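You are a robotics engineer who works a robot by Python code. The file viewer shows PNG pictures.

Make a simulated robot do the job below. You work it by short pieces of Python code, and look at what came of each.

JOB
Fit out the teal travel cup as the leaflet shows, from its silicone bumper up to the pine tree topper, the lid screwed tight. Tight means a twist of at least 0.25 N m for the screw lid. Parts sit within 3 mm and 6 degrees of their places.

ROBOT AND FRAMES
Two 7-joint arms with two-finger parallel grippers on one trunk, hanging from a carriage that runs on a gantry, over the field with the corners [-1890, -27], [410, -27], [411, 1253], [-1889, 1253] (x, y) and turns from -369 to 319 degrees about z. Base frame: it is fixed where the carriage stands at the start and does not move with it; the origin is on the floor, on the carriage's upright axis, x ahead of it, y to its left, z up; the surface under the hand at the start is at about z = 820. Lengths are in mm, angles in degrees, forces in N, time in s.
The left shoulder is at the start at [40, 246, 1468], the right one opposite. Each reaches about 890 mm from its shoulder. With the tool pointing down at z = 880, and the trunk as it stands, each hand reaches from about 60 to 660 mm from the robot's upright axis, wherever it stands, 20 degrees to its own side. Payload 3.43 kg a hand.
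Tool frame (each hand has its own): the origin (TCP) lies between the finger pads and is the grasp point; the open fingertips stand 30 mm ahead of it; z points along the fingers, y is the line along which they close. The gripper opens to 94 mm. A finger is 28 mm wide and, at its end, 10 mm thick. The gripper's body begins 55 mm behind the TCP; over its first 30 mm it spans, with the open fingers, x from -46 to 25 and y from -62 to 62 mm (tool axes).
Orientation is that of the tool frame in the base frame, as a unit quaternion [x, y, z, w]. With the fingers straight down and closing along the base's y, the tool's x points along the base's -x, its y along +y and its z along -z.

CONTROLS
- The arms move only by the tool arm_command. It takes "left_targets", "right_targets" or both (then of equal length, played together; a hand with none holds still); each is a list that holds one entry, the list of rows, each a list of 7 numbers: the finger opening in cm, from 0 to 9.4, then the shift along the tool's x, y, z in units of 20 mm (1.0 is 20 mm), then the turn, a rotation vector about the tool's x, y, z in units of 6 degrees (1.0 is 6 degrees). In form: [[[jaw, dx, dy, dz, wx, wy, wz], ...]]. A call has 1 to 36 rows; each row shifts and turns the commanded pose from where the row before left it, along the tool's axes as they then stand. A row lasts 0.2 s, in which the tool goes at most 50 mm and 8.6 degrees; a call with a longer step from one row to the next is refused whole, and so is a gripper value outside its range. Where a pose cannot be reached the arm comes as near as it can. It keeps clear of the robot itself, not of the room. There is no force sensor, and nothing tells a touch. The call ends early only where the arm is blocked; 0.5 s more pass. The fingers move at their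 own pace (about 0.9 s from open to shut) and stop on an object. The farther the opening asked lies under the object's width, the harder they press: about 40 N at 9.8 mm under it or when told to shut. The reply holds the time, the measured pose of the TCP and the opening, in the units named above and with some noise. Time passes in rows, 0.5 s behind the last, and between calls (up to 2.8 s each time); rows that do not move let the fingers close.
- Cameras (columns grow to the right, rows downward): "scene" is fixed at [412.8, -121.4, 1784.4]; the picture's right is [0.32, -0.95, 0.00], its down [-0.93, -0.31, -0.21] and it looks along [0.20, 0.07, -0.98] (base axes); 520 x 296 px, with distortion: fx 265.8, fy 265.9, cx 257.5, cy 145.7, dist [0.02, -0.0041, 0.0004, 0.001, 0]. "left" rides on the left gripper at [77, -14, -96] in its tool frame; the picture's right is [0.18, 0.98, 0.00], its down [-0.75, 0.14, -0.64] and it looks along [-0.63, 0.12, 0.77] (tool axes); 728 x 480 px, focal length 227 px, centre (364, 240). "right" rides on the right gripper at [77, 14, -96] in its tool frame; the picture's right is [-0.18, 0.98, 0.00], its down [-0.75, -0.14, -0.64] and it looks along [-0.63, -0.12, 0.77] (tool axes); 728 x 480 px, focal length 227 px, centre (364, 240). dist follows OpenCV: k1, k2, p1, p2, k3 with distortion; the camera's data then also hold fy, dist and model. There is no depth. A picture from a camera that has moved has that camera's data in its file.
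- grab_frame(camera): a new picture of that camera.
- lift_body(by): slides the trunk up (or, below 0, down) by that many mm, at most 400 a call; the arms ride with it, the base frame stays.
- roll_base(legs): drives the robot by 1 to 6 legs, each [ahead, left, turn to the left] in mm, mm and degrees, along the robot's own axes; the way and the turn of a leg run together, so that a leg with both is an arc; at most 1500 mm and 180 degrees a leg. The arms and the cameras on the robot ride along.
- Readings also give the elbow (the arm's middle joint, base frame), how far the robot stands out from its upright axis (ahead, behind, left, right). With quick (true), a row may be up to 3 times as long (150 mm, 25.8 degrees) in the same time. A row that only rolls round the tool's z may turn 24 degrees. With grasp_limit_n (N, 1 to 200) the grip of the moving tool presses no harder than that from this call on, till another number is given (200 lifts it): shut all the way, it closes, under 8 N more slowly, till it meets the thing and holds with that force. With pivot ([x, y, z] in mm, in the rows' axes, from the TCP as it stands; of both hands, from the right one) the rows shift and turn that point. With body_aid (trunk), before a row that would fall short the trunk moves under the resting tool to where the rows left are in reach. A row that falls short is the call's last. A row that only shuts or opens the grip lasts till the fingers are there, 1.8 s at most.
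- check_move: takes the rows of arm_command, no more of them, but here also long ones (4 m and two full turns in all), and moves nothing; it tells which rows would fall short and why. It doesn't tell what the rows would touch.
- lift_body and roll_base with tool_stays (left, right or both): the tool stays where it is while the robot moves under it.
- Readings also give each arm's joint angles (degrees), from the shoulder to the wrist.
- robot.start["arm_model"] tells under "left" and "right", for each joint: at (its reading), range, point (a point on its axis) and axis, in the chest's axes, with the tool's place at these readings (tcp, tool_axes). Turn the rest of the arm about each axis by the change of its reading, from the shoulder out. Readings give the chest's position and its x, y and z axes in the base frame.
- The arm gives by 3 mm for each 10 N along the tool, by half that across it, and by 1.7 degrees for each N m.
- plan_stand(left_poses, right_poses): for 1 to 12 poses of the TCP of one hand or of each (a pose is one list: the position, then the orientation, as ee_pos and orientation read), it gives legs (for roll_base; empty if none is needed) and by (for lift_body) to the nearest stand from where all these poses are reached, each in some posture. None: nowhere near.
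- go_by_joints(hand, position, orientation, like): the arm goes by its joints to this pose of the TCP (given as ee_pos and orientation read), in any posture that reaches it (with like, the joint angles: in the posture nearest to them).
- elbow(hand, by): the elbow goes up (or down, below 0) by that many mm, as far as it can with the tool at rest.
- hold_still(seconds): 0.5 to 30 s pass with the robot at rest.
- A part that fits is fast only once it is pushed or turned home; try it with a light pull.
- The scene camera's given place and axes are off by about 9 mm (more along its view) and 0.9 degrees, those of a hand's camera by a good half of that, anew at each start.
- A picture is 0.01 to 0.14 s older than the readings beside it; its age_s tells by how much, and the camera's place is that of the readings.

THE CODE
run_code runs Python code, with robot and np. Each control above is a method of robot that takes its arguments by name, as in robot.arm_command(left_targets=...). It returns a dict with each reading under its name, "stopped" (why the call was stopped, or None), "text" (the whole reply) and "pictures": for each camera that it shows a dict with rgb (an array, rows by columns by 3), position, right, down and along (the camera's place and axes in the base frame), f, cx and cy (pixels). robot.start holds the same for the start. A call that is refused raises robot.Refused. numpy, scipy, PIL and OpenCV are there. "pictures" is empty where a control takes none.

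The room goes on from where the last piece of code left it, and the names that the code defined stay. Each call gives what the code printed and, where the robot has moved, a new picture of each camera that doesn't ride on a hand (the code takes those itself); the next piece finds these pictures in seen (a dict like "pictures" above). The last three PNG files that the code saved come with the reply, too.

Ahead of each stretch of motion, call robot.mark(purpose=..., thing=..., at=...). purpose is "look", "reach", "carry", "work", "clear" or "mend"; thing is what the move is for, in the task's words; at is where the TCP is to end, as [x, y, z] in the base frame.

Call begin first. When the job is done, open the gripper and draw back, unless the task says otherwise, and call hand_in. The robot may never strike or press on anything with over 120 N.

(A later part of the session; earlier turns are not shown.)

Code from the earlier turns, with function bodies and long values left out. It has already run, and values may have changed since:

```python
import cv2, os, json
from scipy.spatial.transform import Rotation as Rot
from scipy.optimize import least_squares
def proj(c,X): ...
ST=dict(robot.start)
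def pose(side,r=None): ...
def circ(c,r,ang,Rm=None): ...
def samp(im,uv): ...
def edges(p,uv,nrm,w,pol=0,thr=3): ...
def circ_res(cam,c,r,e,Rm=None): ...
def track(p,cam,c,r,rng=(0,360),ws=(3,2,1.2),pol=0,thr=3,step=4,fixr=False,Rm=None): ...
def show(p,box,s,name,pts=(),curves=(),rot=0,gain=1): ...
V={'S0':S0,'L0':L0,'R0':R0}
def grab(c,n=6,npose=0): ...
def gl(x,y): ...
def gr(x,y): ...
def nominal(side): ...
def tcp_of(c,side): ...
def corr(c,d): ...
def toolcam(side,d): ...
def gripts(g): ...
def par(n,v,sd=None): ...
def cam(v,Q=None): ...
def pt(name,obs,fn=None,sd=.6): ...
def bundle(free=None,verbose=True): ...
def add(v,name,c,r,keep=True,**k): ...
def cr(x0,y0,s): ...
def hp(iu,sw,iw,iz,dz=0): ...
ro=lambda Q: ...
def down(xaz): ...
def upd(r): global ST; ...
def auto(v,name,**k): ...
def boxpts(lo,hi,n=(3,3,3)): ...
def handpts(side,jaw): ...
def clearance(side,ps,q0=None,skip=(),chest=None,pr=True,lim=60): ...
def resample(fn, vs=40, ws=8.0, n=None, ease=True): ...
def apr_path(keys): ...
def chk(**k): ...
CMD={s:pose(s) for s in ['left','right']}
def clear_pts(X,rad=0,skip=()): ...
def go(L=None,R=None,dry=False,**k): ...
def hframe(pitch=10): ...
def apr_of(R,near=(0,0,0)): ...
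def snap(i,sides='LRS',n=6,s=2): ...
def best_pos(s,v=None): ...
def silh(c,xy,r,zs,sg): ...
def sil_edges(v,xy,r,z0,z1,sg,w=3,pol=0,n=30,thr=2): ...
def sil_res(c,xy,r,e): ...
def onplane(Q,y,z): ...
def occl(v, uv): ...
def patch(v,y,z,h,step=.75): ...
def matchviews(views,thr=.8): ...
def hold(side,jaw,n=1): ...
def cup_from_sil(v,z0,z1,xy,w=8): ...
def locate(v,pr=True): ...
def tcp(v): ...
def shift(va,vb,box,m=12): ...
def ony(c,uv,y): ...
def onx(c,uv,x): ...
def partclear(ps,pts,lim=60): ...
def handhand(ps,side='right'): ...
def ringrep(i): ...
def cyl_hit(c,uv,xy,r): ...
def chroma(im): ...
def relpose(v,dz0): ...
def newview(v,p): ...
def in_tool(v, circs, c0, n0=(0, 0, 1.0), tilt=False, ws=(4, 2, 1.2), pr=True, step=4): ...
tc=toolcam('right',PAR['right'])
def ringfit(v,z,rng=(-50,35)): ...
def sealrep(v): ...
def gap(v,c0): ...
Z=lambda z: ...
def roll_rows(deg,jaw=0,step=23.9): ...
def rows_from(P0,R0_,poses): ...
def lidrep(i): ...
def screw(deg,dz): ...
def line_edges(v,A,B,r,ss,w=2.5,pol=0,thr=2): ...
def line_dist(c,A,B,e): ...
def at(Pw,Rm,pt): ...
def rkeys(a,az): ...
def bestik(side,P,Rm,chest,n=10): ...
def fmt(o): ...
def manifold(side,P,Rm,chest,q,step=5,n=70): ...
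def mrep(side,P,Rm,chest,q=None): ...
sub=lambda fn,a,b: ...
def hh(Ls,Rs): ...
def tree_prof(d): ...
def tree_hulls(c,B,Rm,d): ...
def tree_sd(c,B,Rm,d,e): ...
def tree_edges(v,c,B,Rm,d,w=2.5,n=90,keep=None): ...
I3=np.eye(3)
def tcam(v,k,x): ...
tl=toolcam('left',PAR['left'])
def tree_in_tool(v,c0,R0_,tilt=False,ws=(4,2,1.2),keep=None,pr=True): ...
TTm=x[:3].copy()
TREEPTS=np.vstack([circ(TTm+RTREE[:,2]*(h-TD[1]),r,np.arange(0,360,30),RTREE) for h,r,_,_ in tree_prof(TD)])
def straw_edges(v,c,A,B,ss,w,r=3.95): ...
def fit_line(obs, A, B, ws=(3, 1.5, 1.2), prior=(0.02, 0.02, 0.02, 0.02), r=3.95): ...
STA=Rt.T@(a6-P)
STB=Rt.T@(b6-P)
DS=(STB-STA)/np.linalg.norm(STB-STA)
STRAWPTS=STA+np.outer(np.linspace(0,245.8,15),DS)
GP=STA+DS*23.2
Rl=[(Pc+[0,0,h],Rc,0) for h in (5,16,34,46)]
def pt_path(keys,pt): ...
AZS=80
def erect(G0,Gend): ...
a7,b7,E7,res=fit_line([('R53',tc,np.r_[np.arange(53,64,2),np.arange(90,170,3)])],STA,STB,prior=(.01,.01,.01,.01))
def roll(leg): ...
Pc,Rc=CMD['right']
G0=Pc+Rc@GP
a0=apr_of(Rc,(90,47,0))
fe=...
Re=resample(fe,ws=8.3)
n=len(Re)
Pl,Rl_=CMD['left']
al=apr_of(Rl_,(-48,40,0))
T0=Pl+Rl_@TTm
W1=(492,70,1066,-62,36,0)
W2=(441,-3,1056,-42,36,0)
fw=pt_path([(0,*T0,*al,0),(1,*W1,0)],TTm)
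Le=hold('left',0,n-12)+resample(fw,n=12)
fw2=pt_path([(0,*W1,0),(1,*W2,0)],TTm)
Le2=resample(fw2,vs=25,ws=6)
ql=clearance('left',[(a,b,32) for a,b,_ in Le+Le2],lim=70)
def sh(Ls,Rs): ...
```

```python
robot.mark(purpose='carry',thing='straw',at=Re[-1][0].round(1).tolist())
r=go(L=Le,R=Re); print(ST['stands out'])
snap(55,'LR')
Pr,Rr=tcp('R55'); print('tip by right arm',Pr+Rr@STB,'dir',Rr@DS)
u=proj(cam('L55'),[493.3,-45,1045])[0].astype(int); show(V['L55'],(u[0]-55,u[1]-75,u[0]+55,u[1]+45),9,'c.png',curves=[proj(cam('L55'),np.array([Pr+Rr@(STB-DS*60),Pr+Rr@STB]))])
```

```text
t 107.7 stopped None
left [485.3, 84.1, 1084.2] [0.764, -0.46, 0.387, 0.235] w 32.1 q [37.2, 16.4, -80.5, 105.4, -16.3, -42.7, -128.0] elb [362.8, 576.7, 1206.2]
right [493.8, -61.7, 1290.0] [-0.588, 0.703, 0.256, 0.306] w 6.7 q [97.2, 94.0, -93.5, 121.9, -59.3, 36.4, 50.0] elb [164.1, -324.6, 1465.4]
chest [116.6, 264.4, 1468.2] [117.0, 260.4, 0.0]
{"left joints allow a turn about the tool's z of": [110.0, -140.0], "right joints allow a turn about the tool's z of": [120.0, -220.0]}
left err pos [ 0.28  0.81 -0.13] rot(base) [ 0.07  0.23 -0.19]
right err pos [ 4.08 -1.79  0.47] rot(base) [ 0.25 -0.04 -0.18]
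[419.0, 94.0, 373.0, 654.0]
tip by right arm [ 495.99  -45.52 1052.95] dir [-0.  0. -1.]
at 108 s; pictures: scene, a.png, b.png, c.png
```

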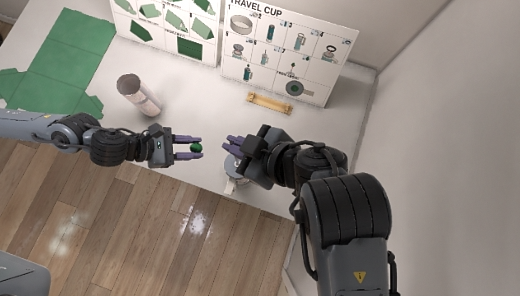

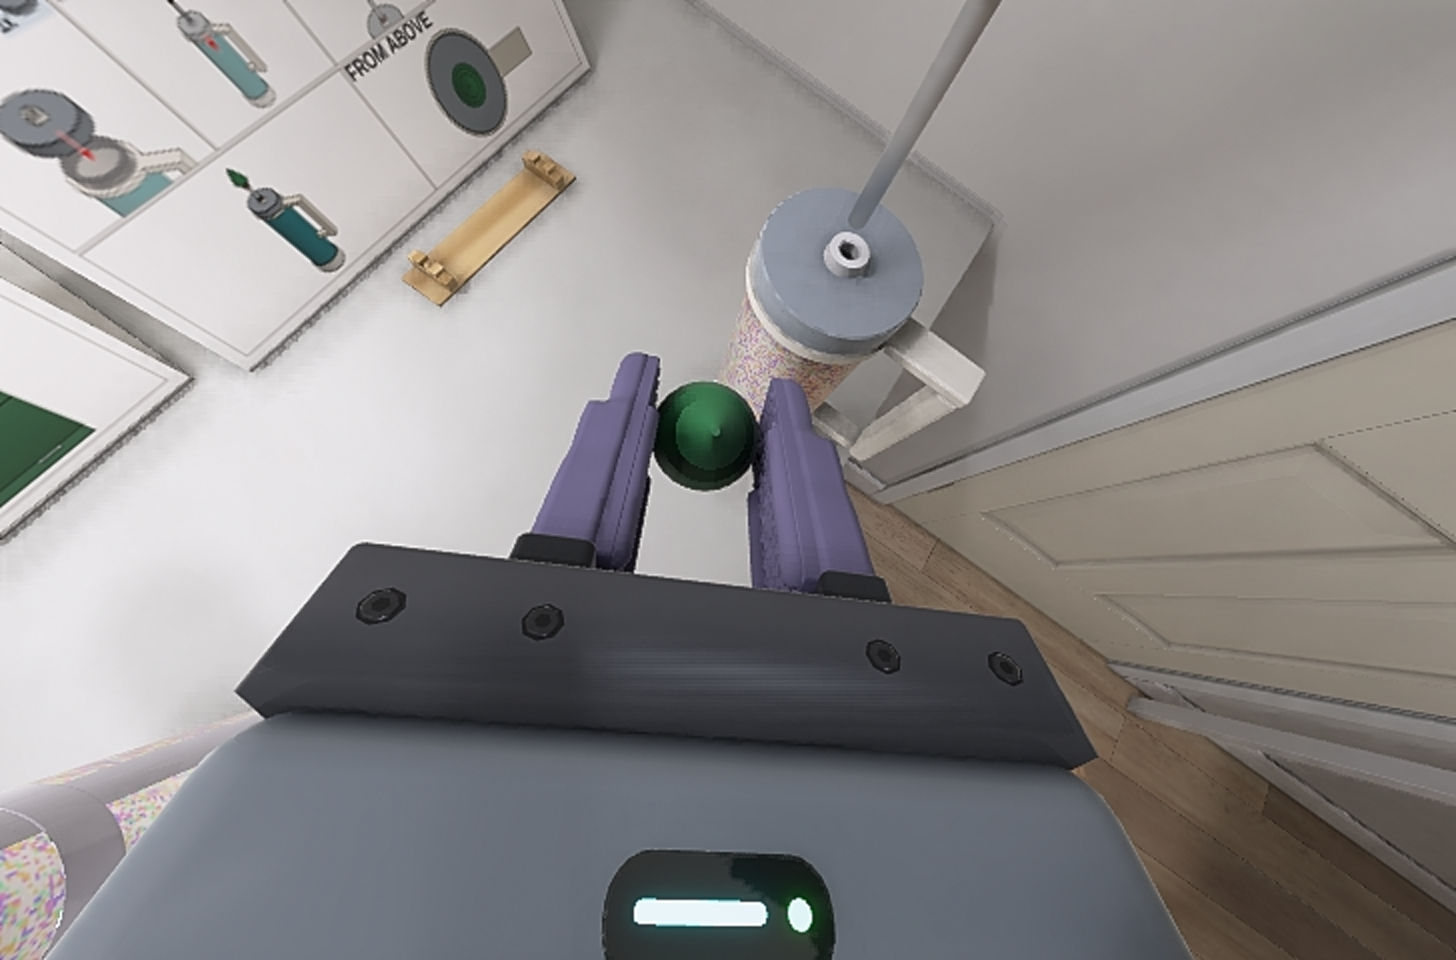

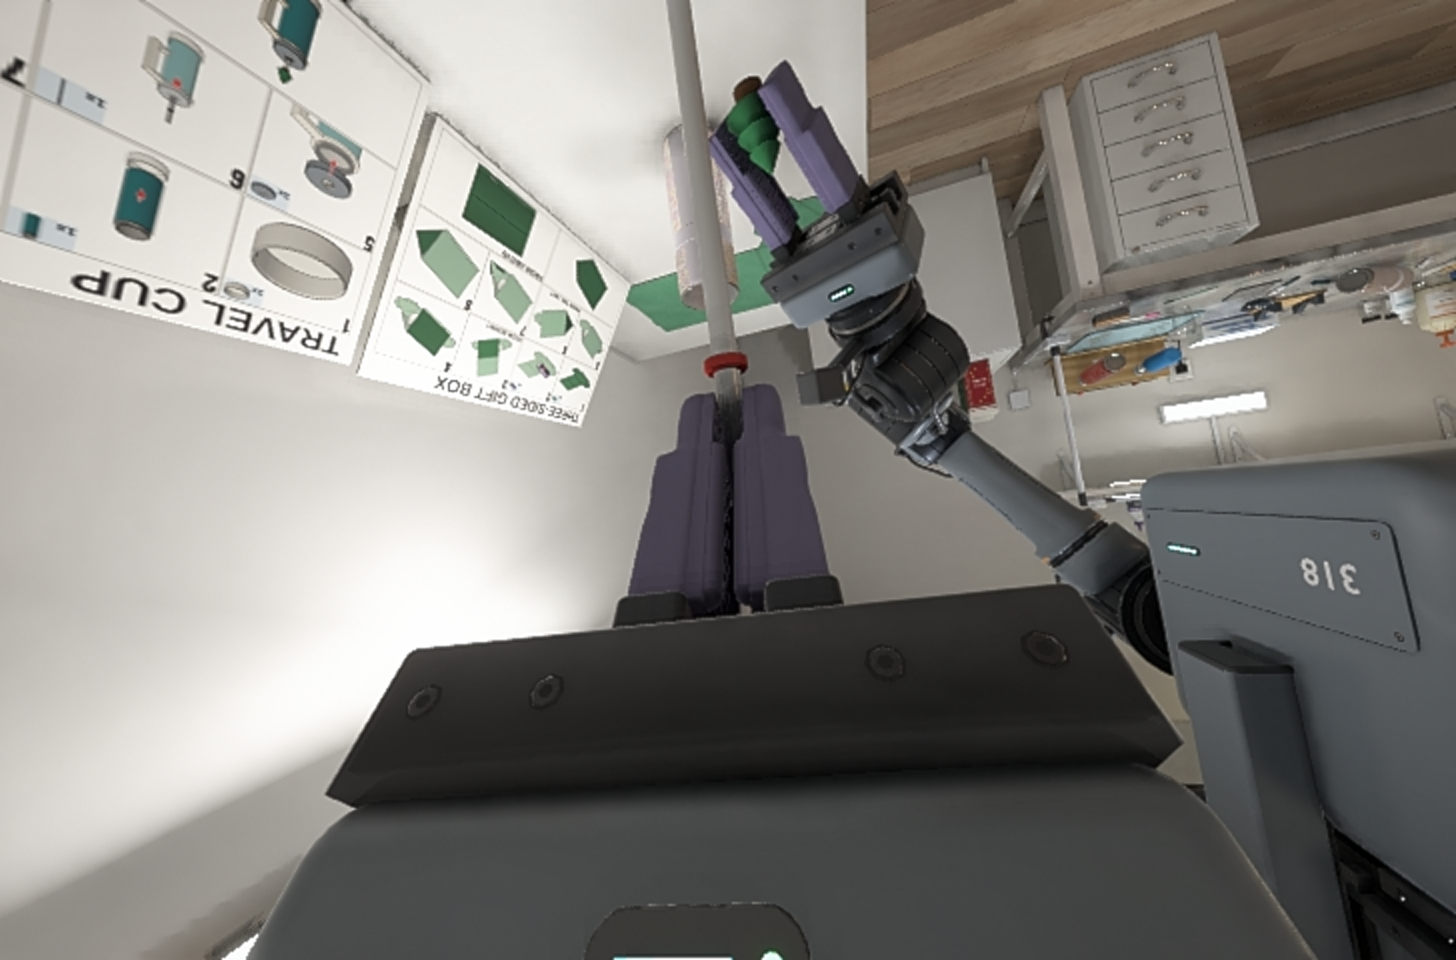

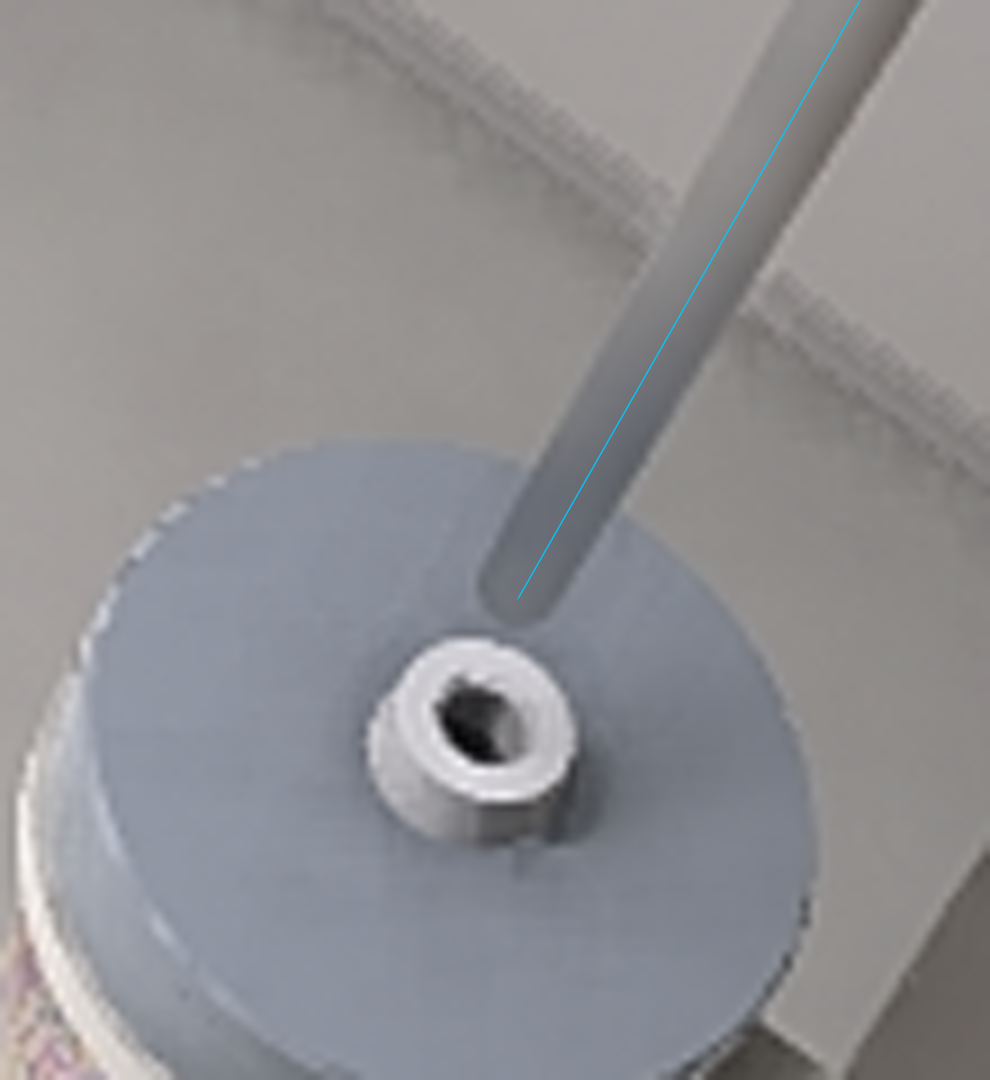

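```python
robot.mark(purpose='carry',thing='pine tree topper',at=Le2[-1][0].round(1).tolist())
r=go(L=Le2)
snap(56,'LR')
Pr,Rr=tcp('R56'); print('tip by right arm',Pr+Rr@STB,'dir',Rr@DS)
u=proj(cam('L56'),[493.3,-45,1045])[0].astype(int); show(V['L56'],(u[0]-55,u[1]-75,u[0]+55,u[1]+45),9,'b.png',curves=[proj(cam('L56'),np.array([Pr+Rr@(STB-DS*60),Pr+Rr@STB]))])
```

```text
t 109.2 stopped None
left [430.6, 6.8, 1075.3] [0.831, -0.321, 0.424, 0.163] w 32.1 q [38.2, -2.9, -102.9, 95.0, 29.1, -63.5, -137.3] elb [358.7, 460.8, 1200.1]
right [493.8, -61.4, 1289.9] [-0.589, 0.703, 0.256, 0.306] w 6.7 q [97.1, 93.9, -93.5, 121.9, -59.3, 36.4, 50.0] elb [165.0, -321.7, 1467.3]
chest [116.6, 264.5, 1468.3] [117.0, 260.5, 0.0]
{"left joints allow a turn about the tool's z of": [140.0, -90.0]}
left err pos [ 0.7  -0.3   0.97] rot(base) [ 0.03 -0.08 -0.2 ]
right err pos [ 4.08 -1.49  0.37] rot(base) [ 0.21 -0.07 -0.1 ]
tip by right arm [ 495.95  -45.1  1052.72] dir [-0.  0. -1.]
at 109 s; pictures: scene, a.png, b.png
```

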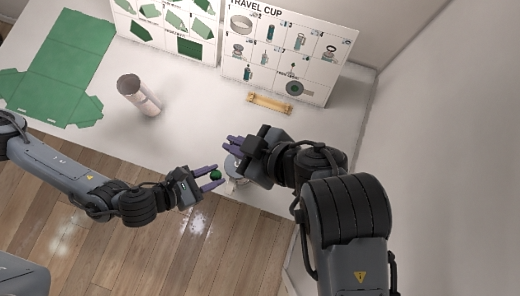

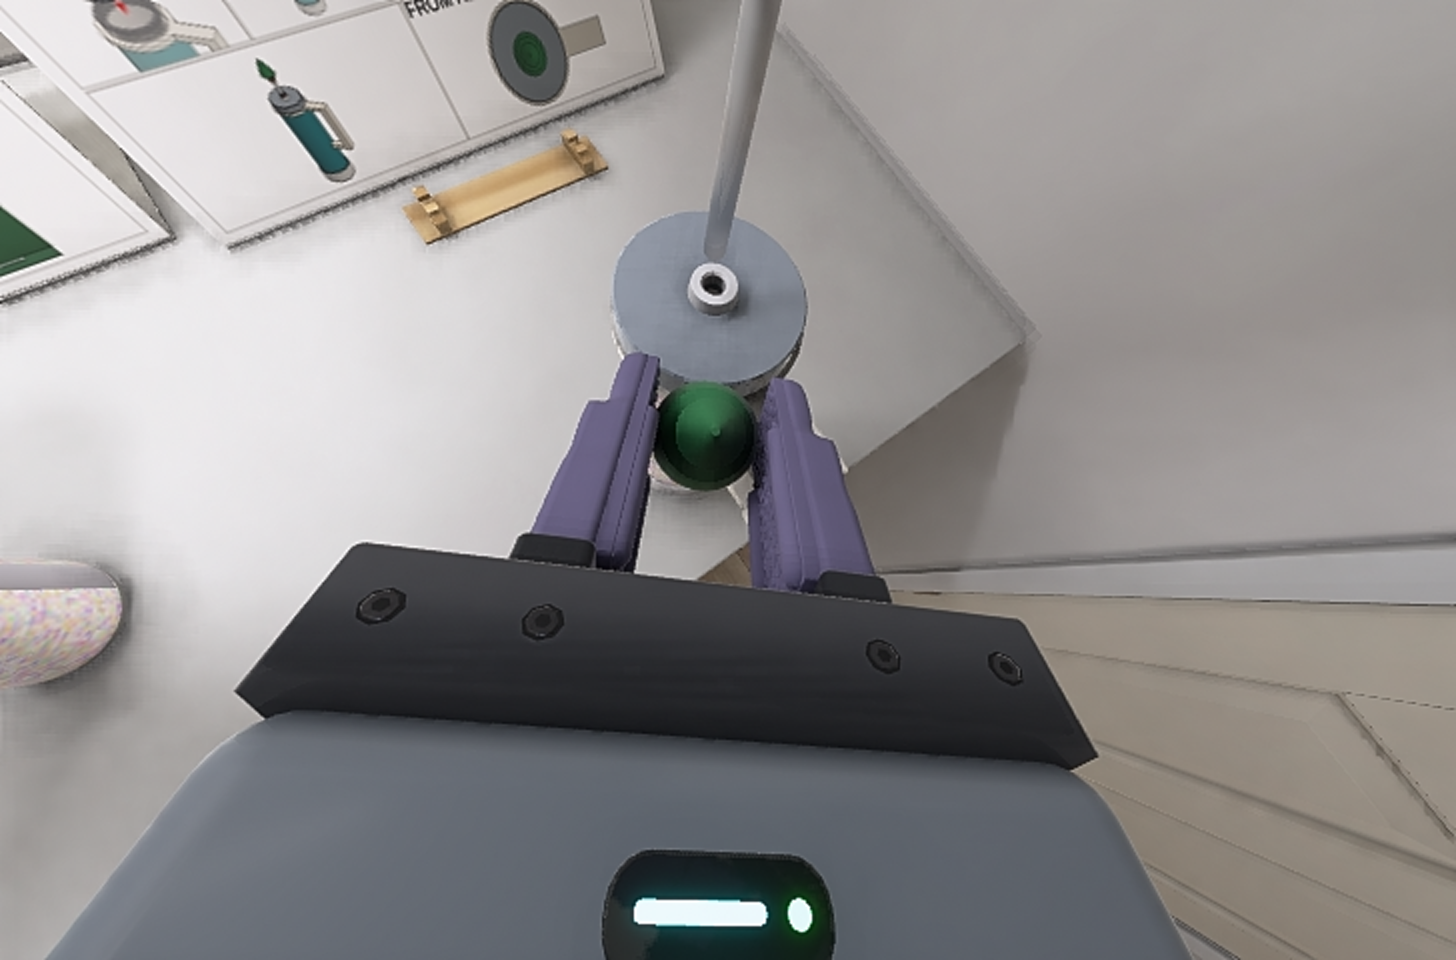

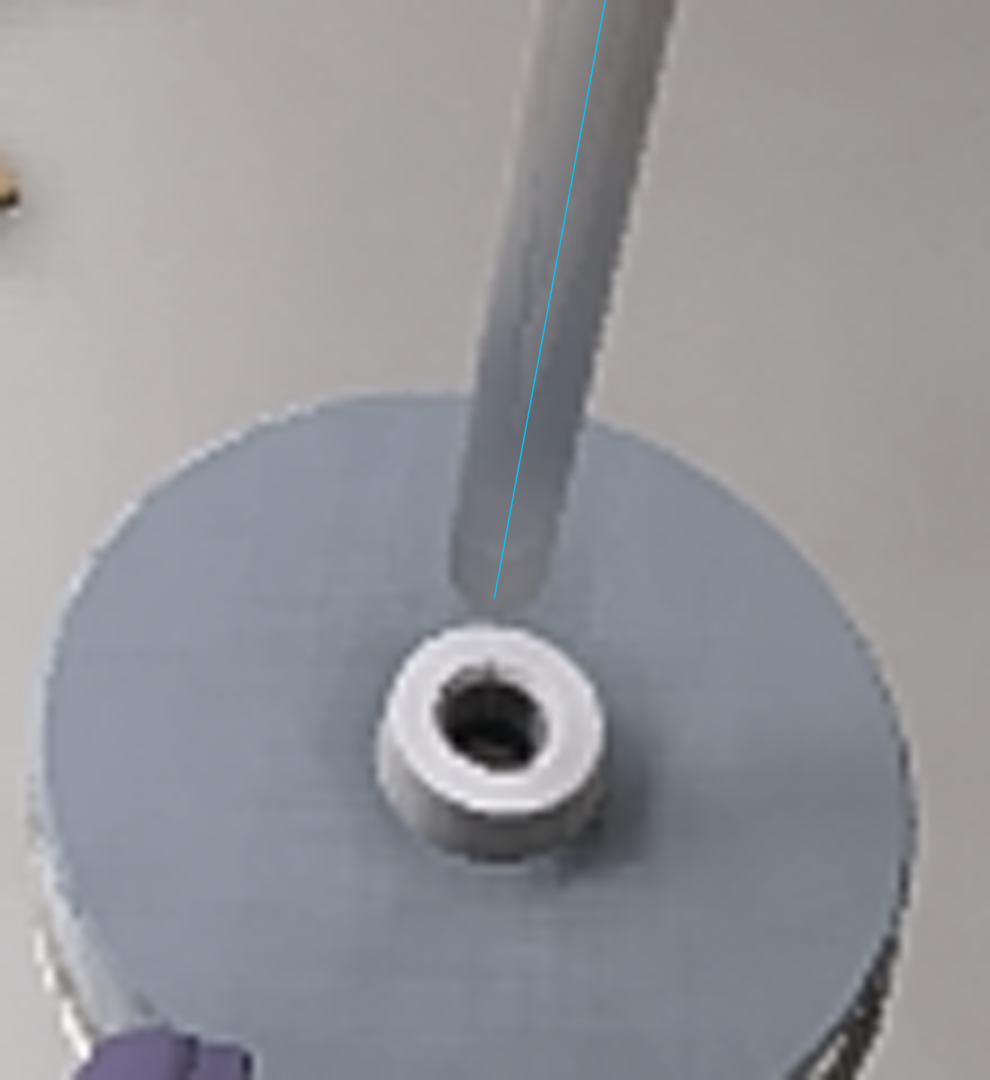

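```python
LC=np.array([493.3,-45,1032.6])
def circ_edges(v,c,cen,r,ang,w,pol=0,Rm=np.eye(3),thr=2):
    u=proj(c,circ(cen,r,ang,Rm)); t=proj(c,circ(cen,r,ang+.1,Rm))-u; t/=np.linalg.norm(t,axis=1)[:,None]
    n=np.stack([t[:,1],-t[:,0]],1); n*=np.sign(((proj(c,circ(cen,r+.1,ang,Rm))-u)*n).sum(1))[:,None]
    e,ok=edges(V[v],u,n,w,pol,thr); return e[ok]
def lidcam(v,spec,ws=(3,1.5,1.2),c0=None,pr=True):
    c=dict(cam(v)); x=LC.copy() if c0 is None else np.array(c0,float)
    for w in ws:
        E=[circ_edges(v,c,x+[0,0,dz],r,np.array(ang,float),w,pol) for dz,r,ang,pol in spec]
        s=least_squares(lambda x:np.concatenate([circ_res(c,x+[0,0,dz],r,e,np.eye(3))*wt for (dz,r,_,_),e,wt in zip(spec,E,[1]*9) if len(e)]),x,loss='cauchy',f_scale=.25); x=s.x
    if pr: print(v,'lid at',x,'res',round(float(np.median(np.abs(s.fun))),2),[len(e) for e in E])
    c['t']=c['t']+LC-x; return c,E
SP=lambda:[(0,38.55,np.arange(0,360,4),0),(5.9,9.14,np.arange(0,360,6),-1)]
c55,E55=lidcam('L55',SP()); c56,E56=lidcam('L56',SP())
tip=np.array([496,-45,1054.]); top=tip+[0,0,100]
a,b,Es,res=fit_line([('L55',c55,np.arange(3,80,1.5)),('L56',c56,np.arange(3,72,1.5))],tip,top); d=(b-a)/np.linalg.norm(b-a); print(a,b,res,'tilt',np.degrees(d[:2]))
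# tip height from the near half of its end circle
zs=[]
for v,c in (('L55',c55),('L56',c56)):
    azc=np.degrees(np.arctan2(c['t'][1]-a[1],c['t'][0]-a[0])); z=0.
    for w in (3,1.5):
        e=circ_edges(v,c,a+d*z,3.9,azc+np.arange(-70,71,7.),w,0,thr=1); z=least_squares(lambda z:circ_res(c,a+d*z[0],3.9,e,np.eye(3)),[z],loss='cauchy',f_scale=.3).x[0]
    zs.append((z,e)); print(v,'tip',a+d*z)
for v,c,E,El,(z,e),nm in (('L55',c55,E55,Es[0],zs[0],'a.png'),('L56',c56,E56,Es[1],zs[1],'b.png')):
    u=proj(c,[493.3,-45,1045])[0].astype(int); show(V[v],(u[0]-55,u[1]-75,u[0]+55,u[1]+65),8,nm,pts=E+El+[e],curves=[proj(c,circ(LC+[0,0,5.9],4.37,np.arange(0,361,10))),proj(c,np.array([LC+[0,0,5.9],LC+[0,0,90]]))])
```

```text
L55 lid at [ 492.9   -47.82 1031.75] res 0.16 [84, 60]
L56 lid at [ 494.29  -46.6  1032.77] res 0.16 [88, 60]
[ 497.15  -45.57 1054.  ] [ 496.78  -45.53 1154.  ] 0.09195768699108697 tilt [-0.21  0.02]
L55 tip [ 497.16  -45.57 1051.66]
L56 tip [ 497.16  -45.57 1051.62]
at 109 s; pictures: a.png, b.png
```

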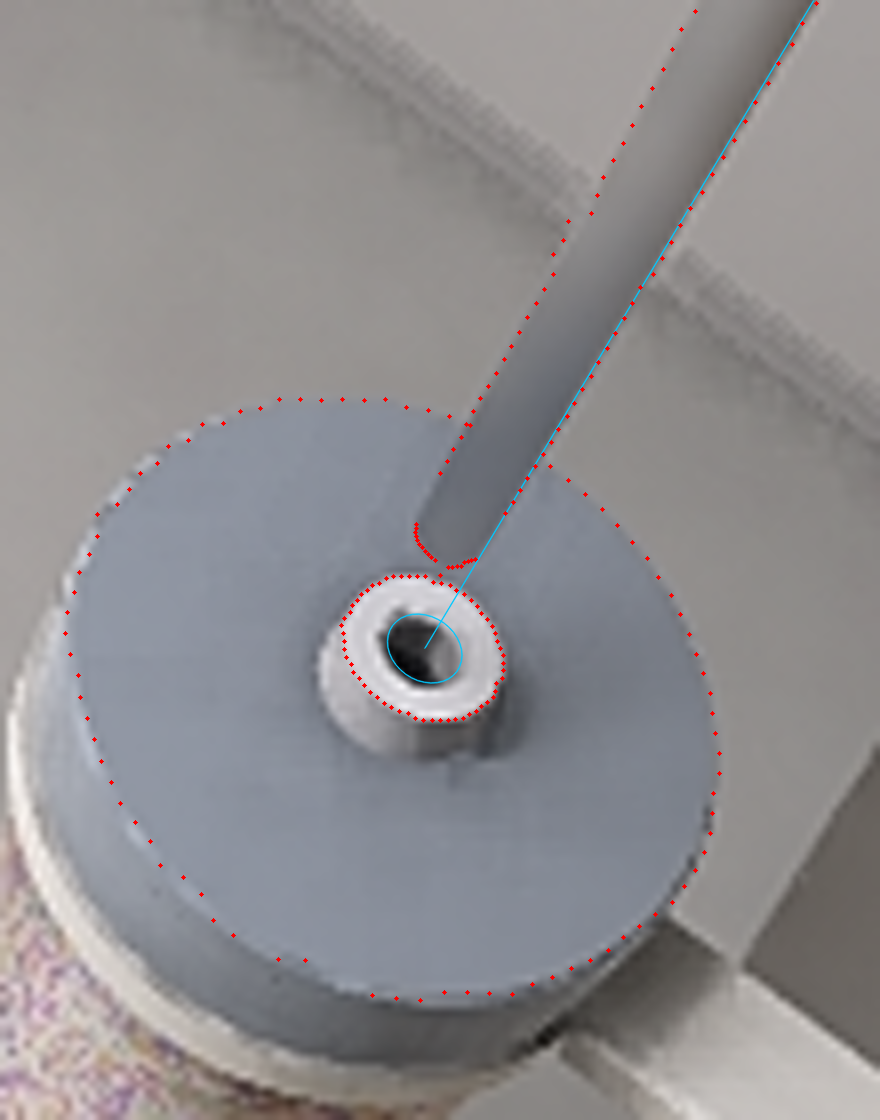

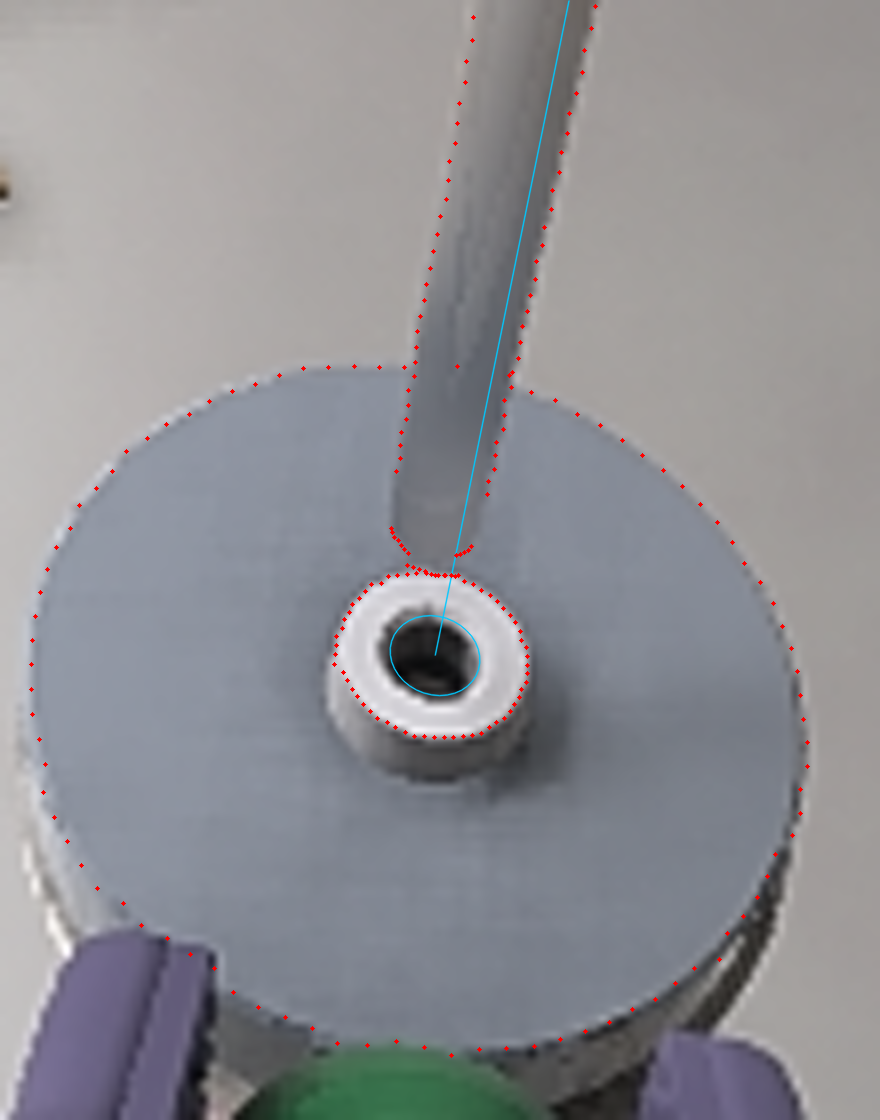

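```python
HC=LC+[0,0,5.9]
def regrom(v,c):
    c=dict(c); x=np.zeros(3)
    for w in (1.5,1.2):
        e=circ_edges(v,c,HC+[x[0],x[1],0],9.14+x[2],np.arange(0,360,4.),w,-1); x=least_squares(lambda x:circ_res(c,HC+[x[0],x[1],0],9.14+x[2],e,np.eye(3)),x,loss='cauchy',f_scale=.25).x
    print(v,'grommet off',x); c['t']=c['t']-[x[0],x[1],0]; return c
g55,g56=regrom('L55',c55),regrom('L56',c56)
a,b,Es,res=fit_line([('L55',g55,np.arange(3,80,1.5)),('L56',g56,np.arange(3,72,1.5))],tip,top); print(a,b,res)
off=a[:2]-LC[:2]; print('offset',off)
Pc,Rc=CMD['right']; D=np.r_[-off,-10.]
if np.abs(off).max()<6:
    robot.mark(purpose='carry',thing='straw',at=(Pc+D).round(1).tolist())
    r=go(R=[(Pc+D*[.8,.8,.4],Rc,0),(Pc+D,Rc,0)])
    snap(57,'LR')
    Pr,Rr=tcp('R57'); print('tip by right arm',Pr+Rr@STB)
    u=proj(g56,HC)[0].astype(int); print('lid shift',shift('L56','L57',(300,135,335,175)))
    show(V['L57'],(u[0]-35,u[1]-55,u[0]+35,u[1]+25),13,'b.png',curves=[proj(g56,circ(HC+[0,0,3.1],3.95,np.arange(0,361,10))),proj(g56,circ(HC,9.14,np.arange(0,361,10))),proj(g56,circ(HC+[0,0,33],3.95,np.arange(0,361,10)))])
    os.remove('a.png')
```

```text
L55 grommet off [0.09 0.03 0.1 ]
L56 grommet off [0.08 0.07 0.  ]
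[ 497.06  -45.63 1054.  ] [ 496.68  -45.58 1154.  ] 0.09608171399554122
offset [ 3.76 -0.63]
t 110.0 stopped None
left [430.4, 6.8, 1075.3] [0.83, -0.322, 0.424, 0.165] w 32.1 q [38.2, -2.8, -102.8, 95.0, 28.9, -63.4, -137.3] elb [363.4, 463.9, 1200.0]
right [488.9, -61.4, 1279.8] [-0.588, 0.704, 0.255, 0.306] w 6.7 q [96.1, 94.7, -94.2, 122.5, -58.1, 35.6, 49.3] elb [158.9, -324.3, 1468.1]
chest [116.6, 264.0, 1466.3] [117.0, 260.4, 0.0]
{"right joints allow a turn about the tool's z of": [120.0, -220.0]}
left err pos [ 0.5  -0.3   0.97] rot(base) [-0.13 -0.07 -0.43]
right err pos [ 2.95 -2.12  0.27] rot(base) [ 0.14 -0.07 -0.28]
tip by right arm [ 491.94  -45.26 1042.53]
lid shift [-0.11  0.09  0.97]
at 110 s; pictures: scene, b.png
```

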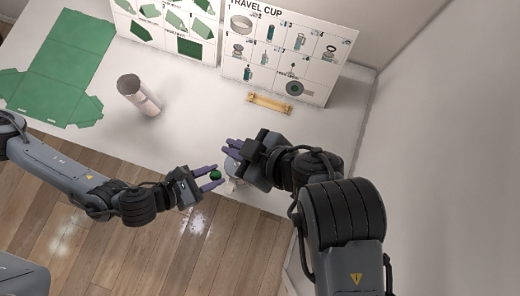

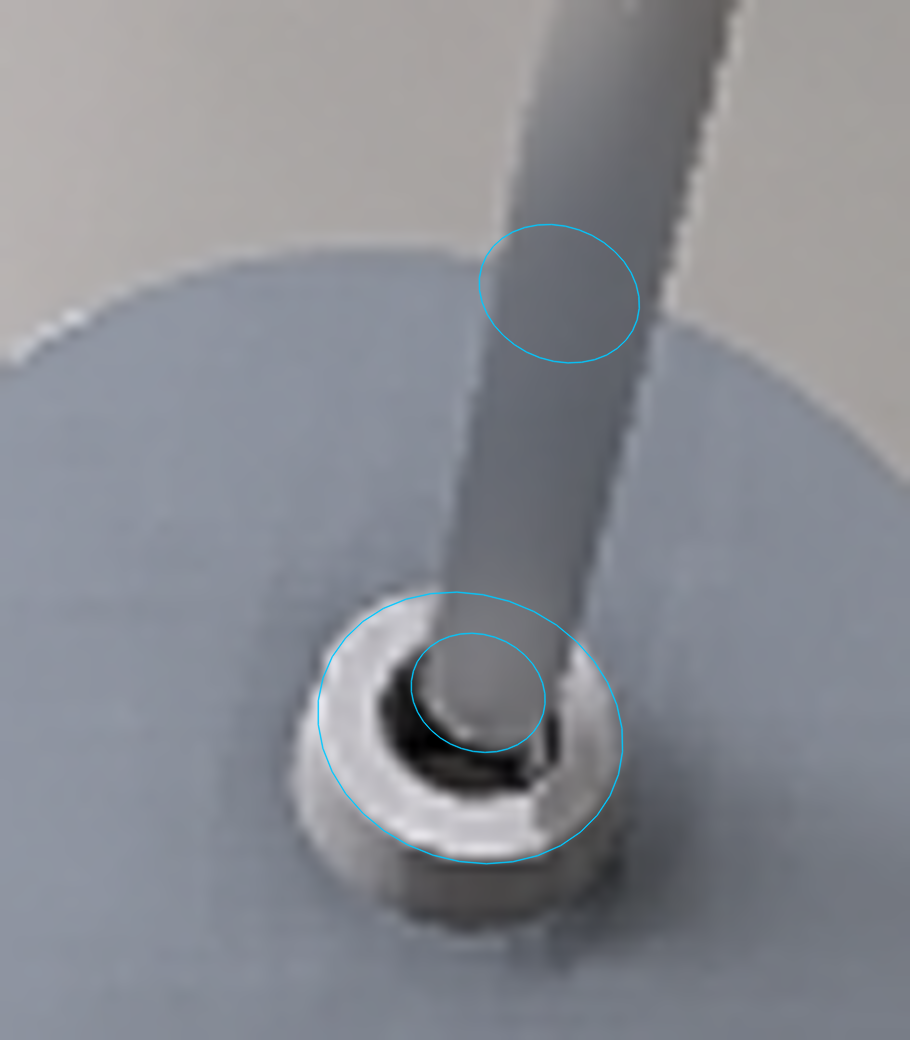

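```python
def tipfit(v,c,z,x0=(0,0)):
    x=np.array(x0,float); azc=np.degrees(np.arctan2(c['t'][1]-HC[1],c['t'][0]-HC[0])); dd=np.array([-.0037,.0004,1])
    for w in (2.5,1.3,1.2):
        T=lambda x:np.r_[HC[:2]+x,z]
        El=line_edges((v,c),T(x),T(x)+dd*100,3.95,np.arange(2,50,1.),w=w); e=circ_edges(v,c,T(x),3.9,azc+np.arange(-55,56,6.),w,-1,thr=2)
        s=least_squares(lambda x:np.concatenate([np.abs(line_dist(c,T(x),T(x)+dd*100,k))-3.95 for k in El]+[circ_res(c,T(x),3.9,e,np.eye(3))]),x,loss='cauchy',f_scale=.25); x=s.x
    print(v,'tip off the hole',x,'at z',z,len(e)); return x,El+[e]
g57=dict(g56); g57['cx']=g56['cx']-.11; g57['cy']=g56['cy']+.09
for z in (1041.0,1041.5,1042.): x,E=tipfit('L57',g57,z)
show(V['L57'],(u[0]-25,u[1]-30,u[0]+25,u[1]+20),18,'b.png',pts=E,curves=[proj(g57,circ(HC,4.37,np.arange(0,361,10)))])
```

```text
L57 tip off the hole [-0.08 -1.13] at z 1041.0 19
L57 tip off the hole [-0.34 -0.86] at z 1041.5 19
L57 tip off the hole [-0.59 -0.6 ] at z 1042.0 19
at 110 s; pictures: b.png
```

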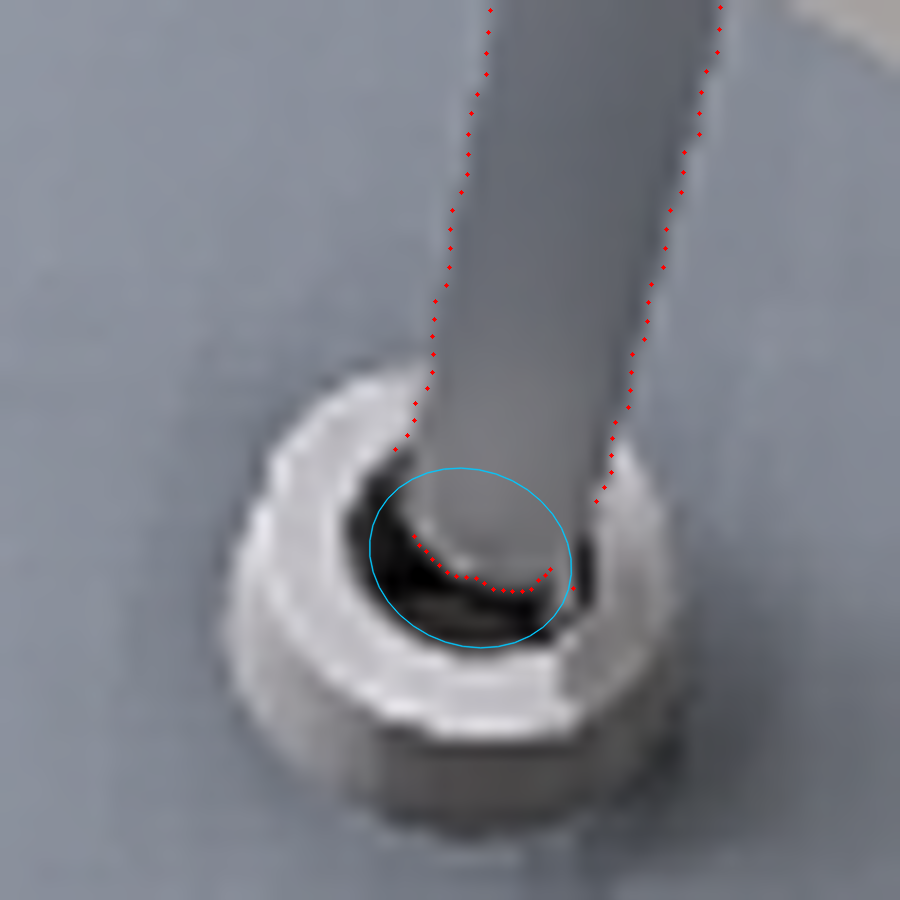

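```python
Pc,Rc=CMD['right']; D=np.array([.35,.8,-8.])
robot.mark(purpose='carry',thing='straw',at=(Pc+D).round(1).tolist())
r=go(R=[(Pc+D*[1,1,.15],Rc,0),(Pc+D*[1,1,.5],Rc,0),(Pc+D,Rc,0)])
snap(58,'LR')
Pr,Rr=tcp('R58'); print('tip by right arm',Pr+Rr@STB,'lid shift',shift('L56','L58',(300,135,335,175)),'collar',shift('R57','R58',(352,172,378,184)))
show(V['L58'],(u[0]-35,u[1]-55,u[0]+35,u[1]+25),13,'b.png',curves=[proj(g57,circ(HC,3.95,np.arange(0,361,10))),proj(g57,circ(HC+[0,0,33],3.95,np.arange(0,361,10)))])
os.remove('a.png')
```

```text
t 111.0 stopped None
left [430.4, 6.8, 1075.3] [0.83, -0.321, 0.425, 0.164] w 32.1 q [38.2, -2.8, -102.8, 95.0, 28.9, -63.4, -137.3] elb [363.4, 463.9, 1200.0]
right [490.0, -59.9, 1271.8] [-0.589, 0.703, 0.256, 0.306] w 6.7 q [95.2, 94.5, -94.9, 122.3, -57.1, 35.0, 48.7] elb [161.3, -321.2, 1466.9]
chest [116.6, 264.1, 1466.3] [117.0, 260.4, 0.0]
{"right joints allow a turn about the tool's z of": [120.0, -220.0]}
left err pos [ 0.5  -0.3   0.97] rot(base) [-0.12 -0.18 -0.27]
right err pos [ 3.7  -1.42  0.27] rot(base) [ 0.21 -0.07 -0.1 ]
tip by right arm [ 492.39  -44.31 1034.71] lid shift [-0.05 -0.06  0.98] collar [ 0.06 -0.06  0.99]
at 111 s; pictures: scene, b.png
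```

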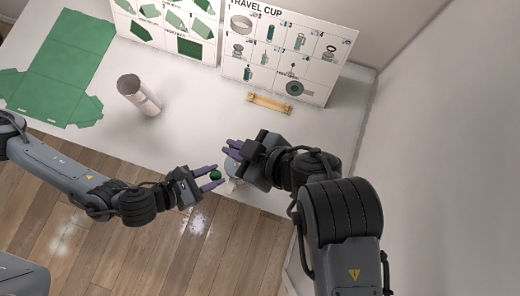

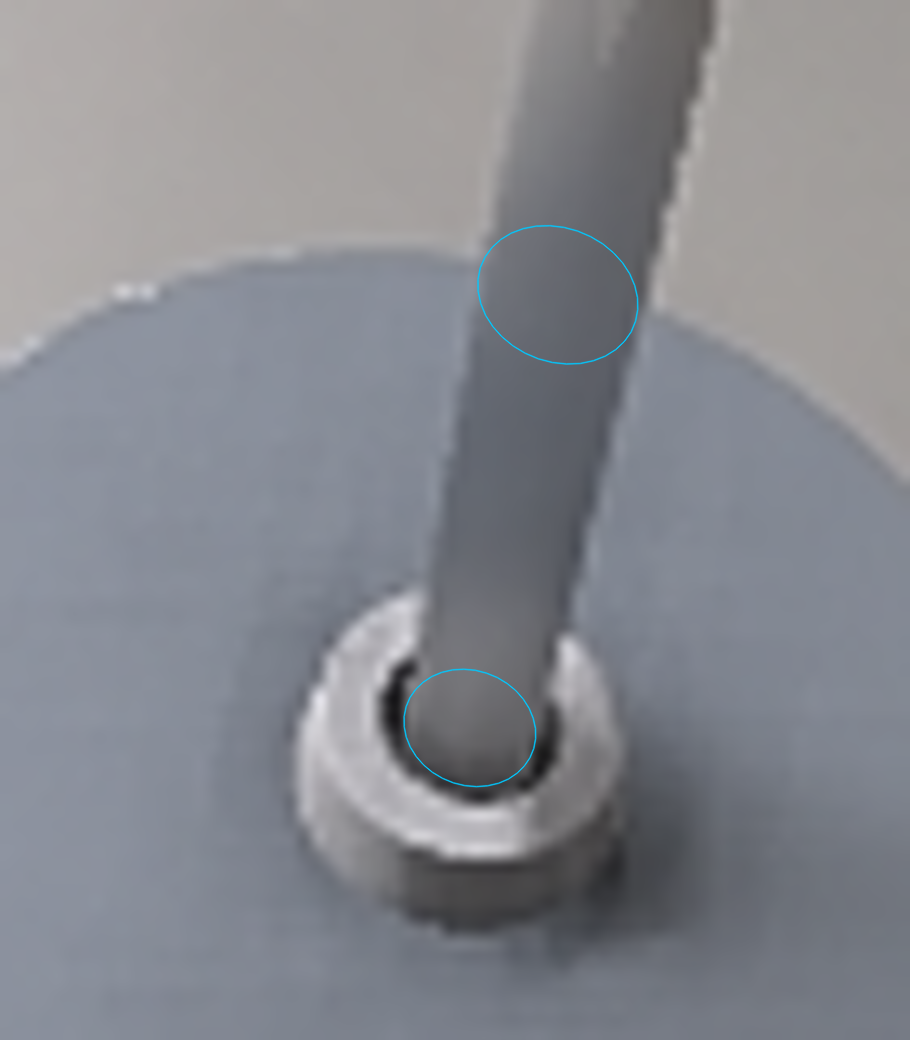

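```python
Pc,Rc=CMD['right']; D=np.array([.4,0,-110.])
Rs=[(Pc+D*f,Rc,0) for f in (.06,.18,.36,.55,.74,.9,1)]
qs=clearance('right',[(a,b,7) for a,b,_ in Rs],lim=70)
robot.mark(purpose='carry',thing='straw',at=(Pc+D).round(1).tolist())
r=go(R=Rs)
snap(59,'LR')
Pr,Rr=tcp('R59'); print('tip by right arm',Pr+Rr@STB,'lid shift',shift('L56','L59',(300,135,335,175)),'collar',shift('R57','R59',(352,172,378,184)),'bg',shift('L56','L59',(200,60,310,125)))
show(V['L59'],(u[0]-45,u[1]-105,u[0]+45,u[1]+25),9,'a.png',curves=[proj(g57,circ(HC+[0,0,h],3.95,np.arange(0,361,10))) for h in (0,33,60)])
```

```text
right arm-wall 46@0
t 112.8 stopped None
left [430.5, 6.7, 1075.4] [0.83, -0.321, 0.425, 0.164] w 32.1 q [38.2, -2.9, -102.8, 95.0, 28.9, -63.4, -137.3] elb [363.4, 463.9, 1200.0]
right [487.7, -59.6, 1163.3] [-0.589, 0.703, 0.256, 0.306] w 6.7 q [82.7, 90.4, -103.9, 116.9, -42.2, 28.5, 40.3] elb [183.5, -321.8, 1456.0]
chest [116.7, 264.0, 1466.4] [117.0, 260.5, 0.0]
{"right joints allow a turn about the tool's z of": [130.0, -210.0]}
left err pos [ 0.6  -0.4   1.07] rot(base) [-0.12 -0.18 -0.27]
right err pos [ 1.   -1.12  1.77] rot(base) [ 0.21 -0.07 -0.1 ]
tip by right arm [490.99 -43.96 925.36] lid shift [-0.13  1.22  0.97] collar [-0.33 -0.16  0.89] bg [-0.71  0.03  0.98]
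at 113 s; pictures: scene, b.png, a.png
```

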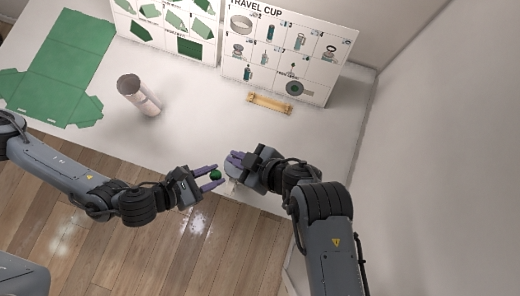

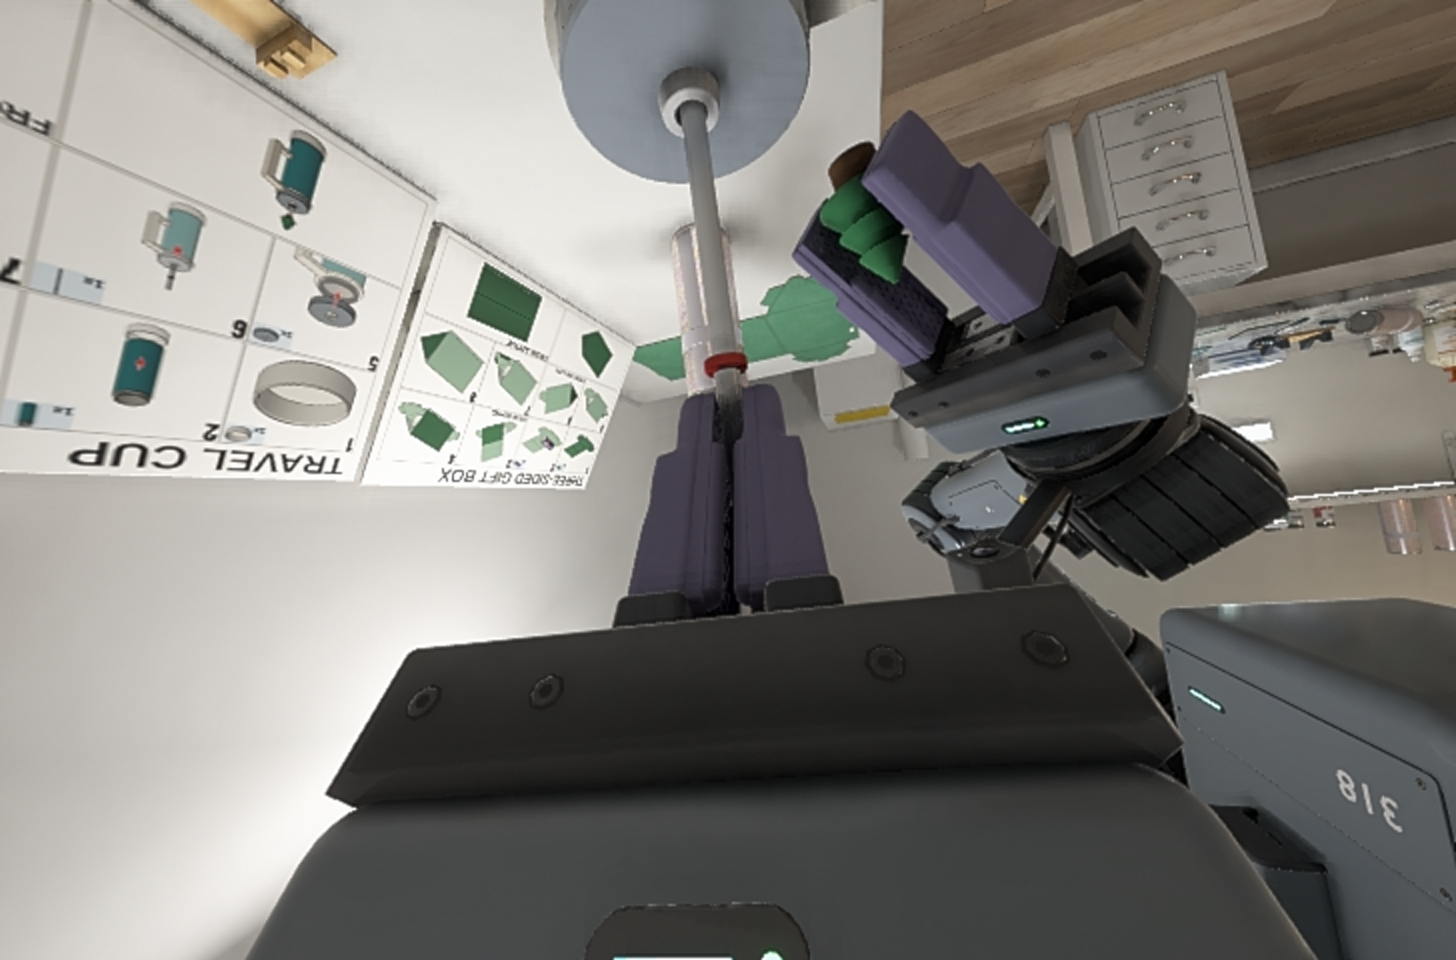

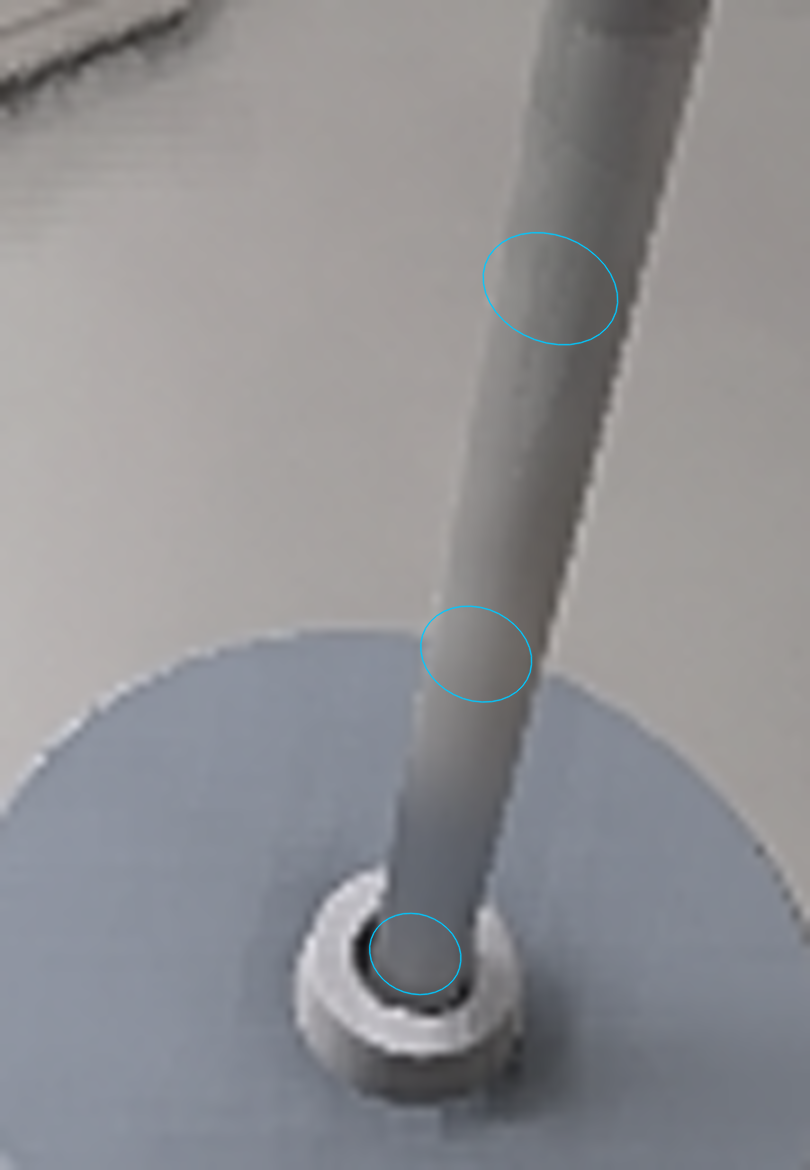

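```python
def lidoff(v,c,pr=True):
    x=np.zeros(2); ang=np.r_[np.arange(-20,100,4),np.arange(190,290,4)].astype(float)
    for w in (3,1.5,1.2):
        e=circ_edges(v,c,LC+np.r_[x,0],38.55,ang,w,0); g=circ_edges(v,c,HC+np.r_[x,0],9.14,np.arange(40,230,6.),w,-1)
        x=least_squares(lambda x:np.r_[circ_res(c,LC+np.r_[x,0],38.55,e,I3),circ_res(c,HC+np.r_[x,0],9.14,g,I3)],x,loss='cauchy',f_scale=.25).x
    bg=[shift('L56',v,b) for b in [(120,20,190,100),(240,0,300,55),(200,60,310,125)]]
    if pr: print(v,'lid off',x,'bg',*bg)
    return x
for v in ('L56','L58','L59'): lidoff(v,g56)
print(Pr+Rr@(STA+DS*49.7))
```

```text
Traceback (most recent call last):
  File "code120", line 9, in <module>
    for v in ('L56','L58','L59'): lidoff(v,g56)
                                  ~~~~~~^^^^^^^
  File "code120", line 6, in lidoff
    bg=[shift('L56',v,b) for b in [(120,20,190,100),(240,0,300,55),(200,60,310,125)]]
        ~~~~~^^^^^^^^^^^
  File "code36", line 8, in shift
    M=cv2.matchTemplate(I,T,cv2.TM_CCOEFF_NORMED); _,mx,_,(j,i)=cv2.minMaxLoc(M)
cv2.error: OpenCV(4.12.0) /io/opencv/modules/imgproc/src/templmatch.cpp:1179: error: (-215:Assertion failed) _img.size().height <= _templ.size().height && _img.size().width <= _templ.size().width in function 'matchTemplate'
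at 113 s; pictures: none, as the robot has not moved
```

```python
def lidoff(v,c,pr=True,ref='L56'):
    x=np.zeros(2); ang=np.r_[np.arange(-20,100,4),np.arange(190,290,4)].astype(float)
    for w in (3,1.5,1.2):
        e=circ_edges(v,c,LC+np.r_[x,0],38.55,ang,w,0); g=circ_edges(v,c,HC+np.r_[x,0],9.14,np.arange(40,230,6.),w,-1)
        x=least_squares(lambda x:np.r_[circ_res(c,LC+np.r_[x,0],38.55,e,I3),circ_res(c,HC+np.r_[x,0],9.14,g,I3)],x,loss='cauchy',f_scale=.25).x
    bg=[shift(ref,v,b) for b in [(120,25,190,100),(240,20,300,55),(200,60,310,125)]]
    if pr: print(v,'lid off',x,'bg',*bg)
    return x
for v in ('L56','L58','L59'): lidoff(v,g56)
print(Pr+Rr@(STA+DS*49.7))
```

```text
L56 lid off [-0.06 -0.11] bg [-0. -0.  1.] [-0.01 -0.01  1.  ] [-0.  0.  1.]
L58 lid off [ 0.18 -0.14] bg [-0.63 -0.36  0.98] [-0.52 -0.28  0.98] [-0.86 -0.04  0.98]
L59 lid off [-0.57  0.38] bg [-0.66 -0.27  0.99] [-0.52 -0.19  0.98] [-0.71  0.03  0.98]
[ 490.72  -44.44 1121.43]
at 113 s; pictures: none, as the robot has not moved
```

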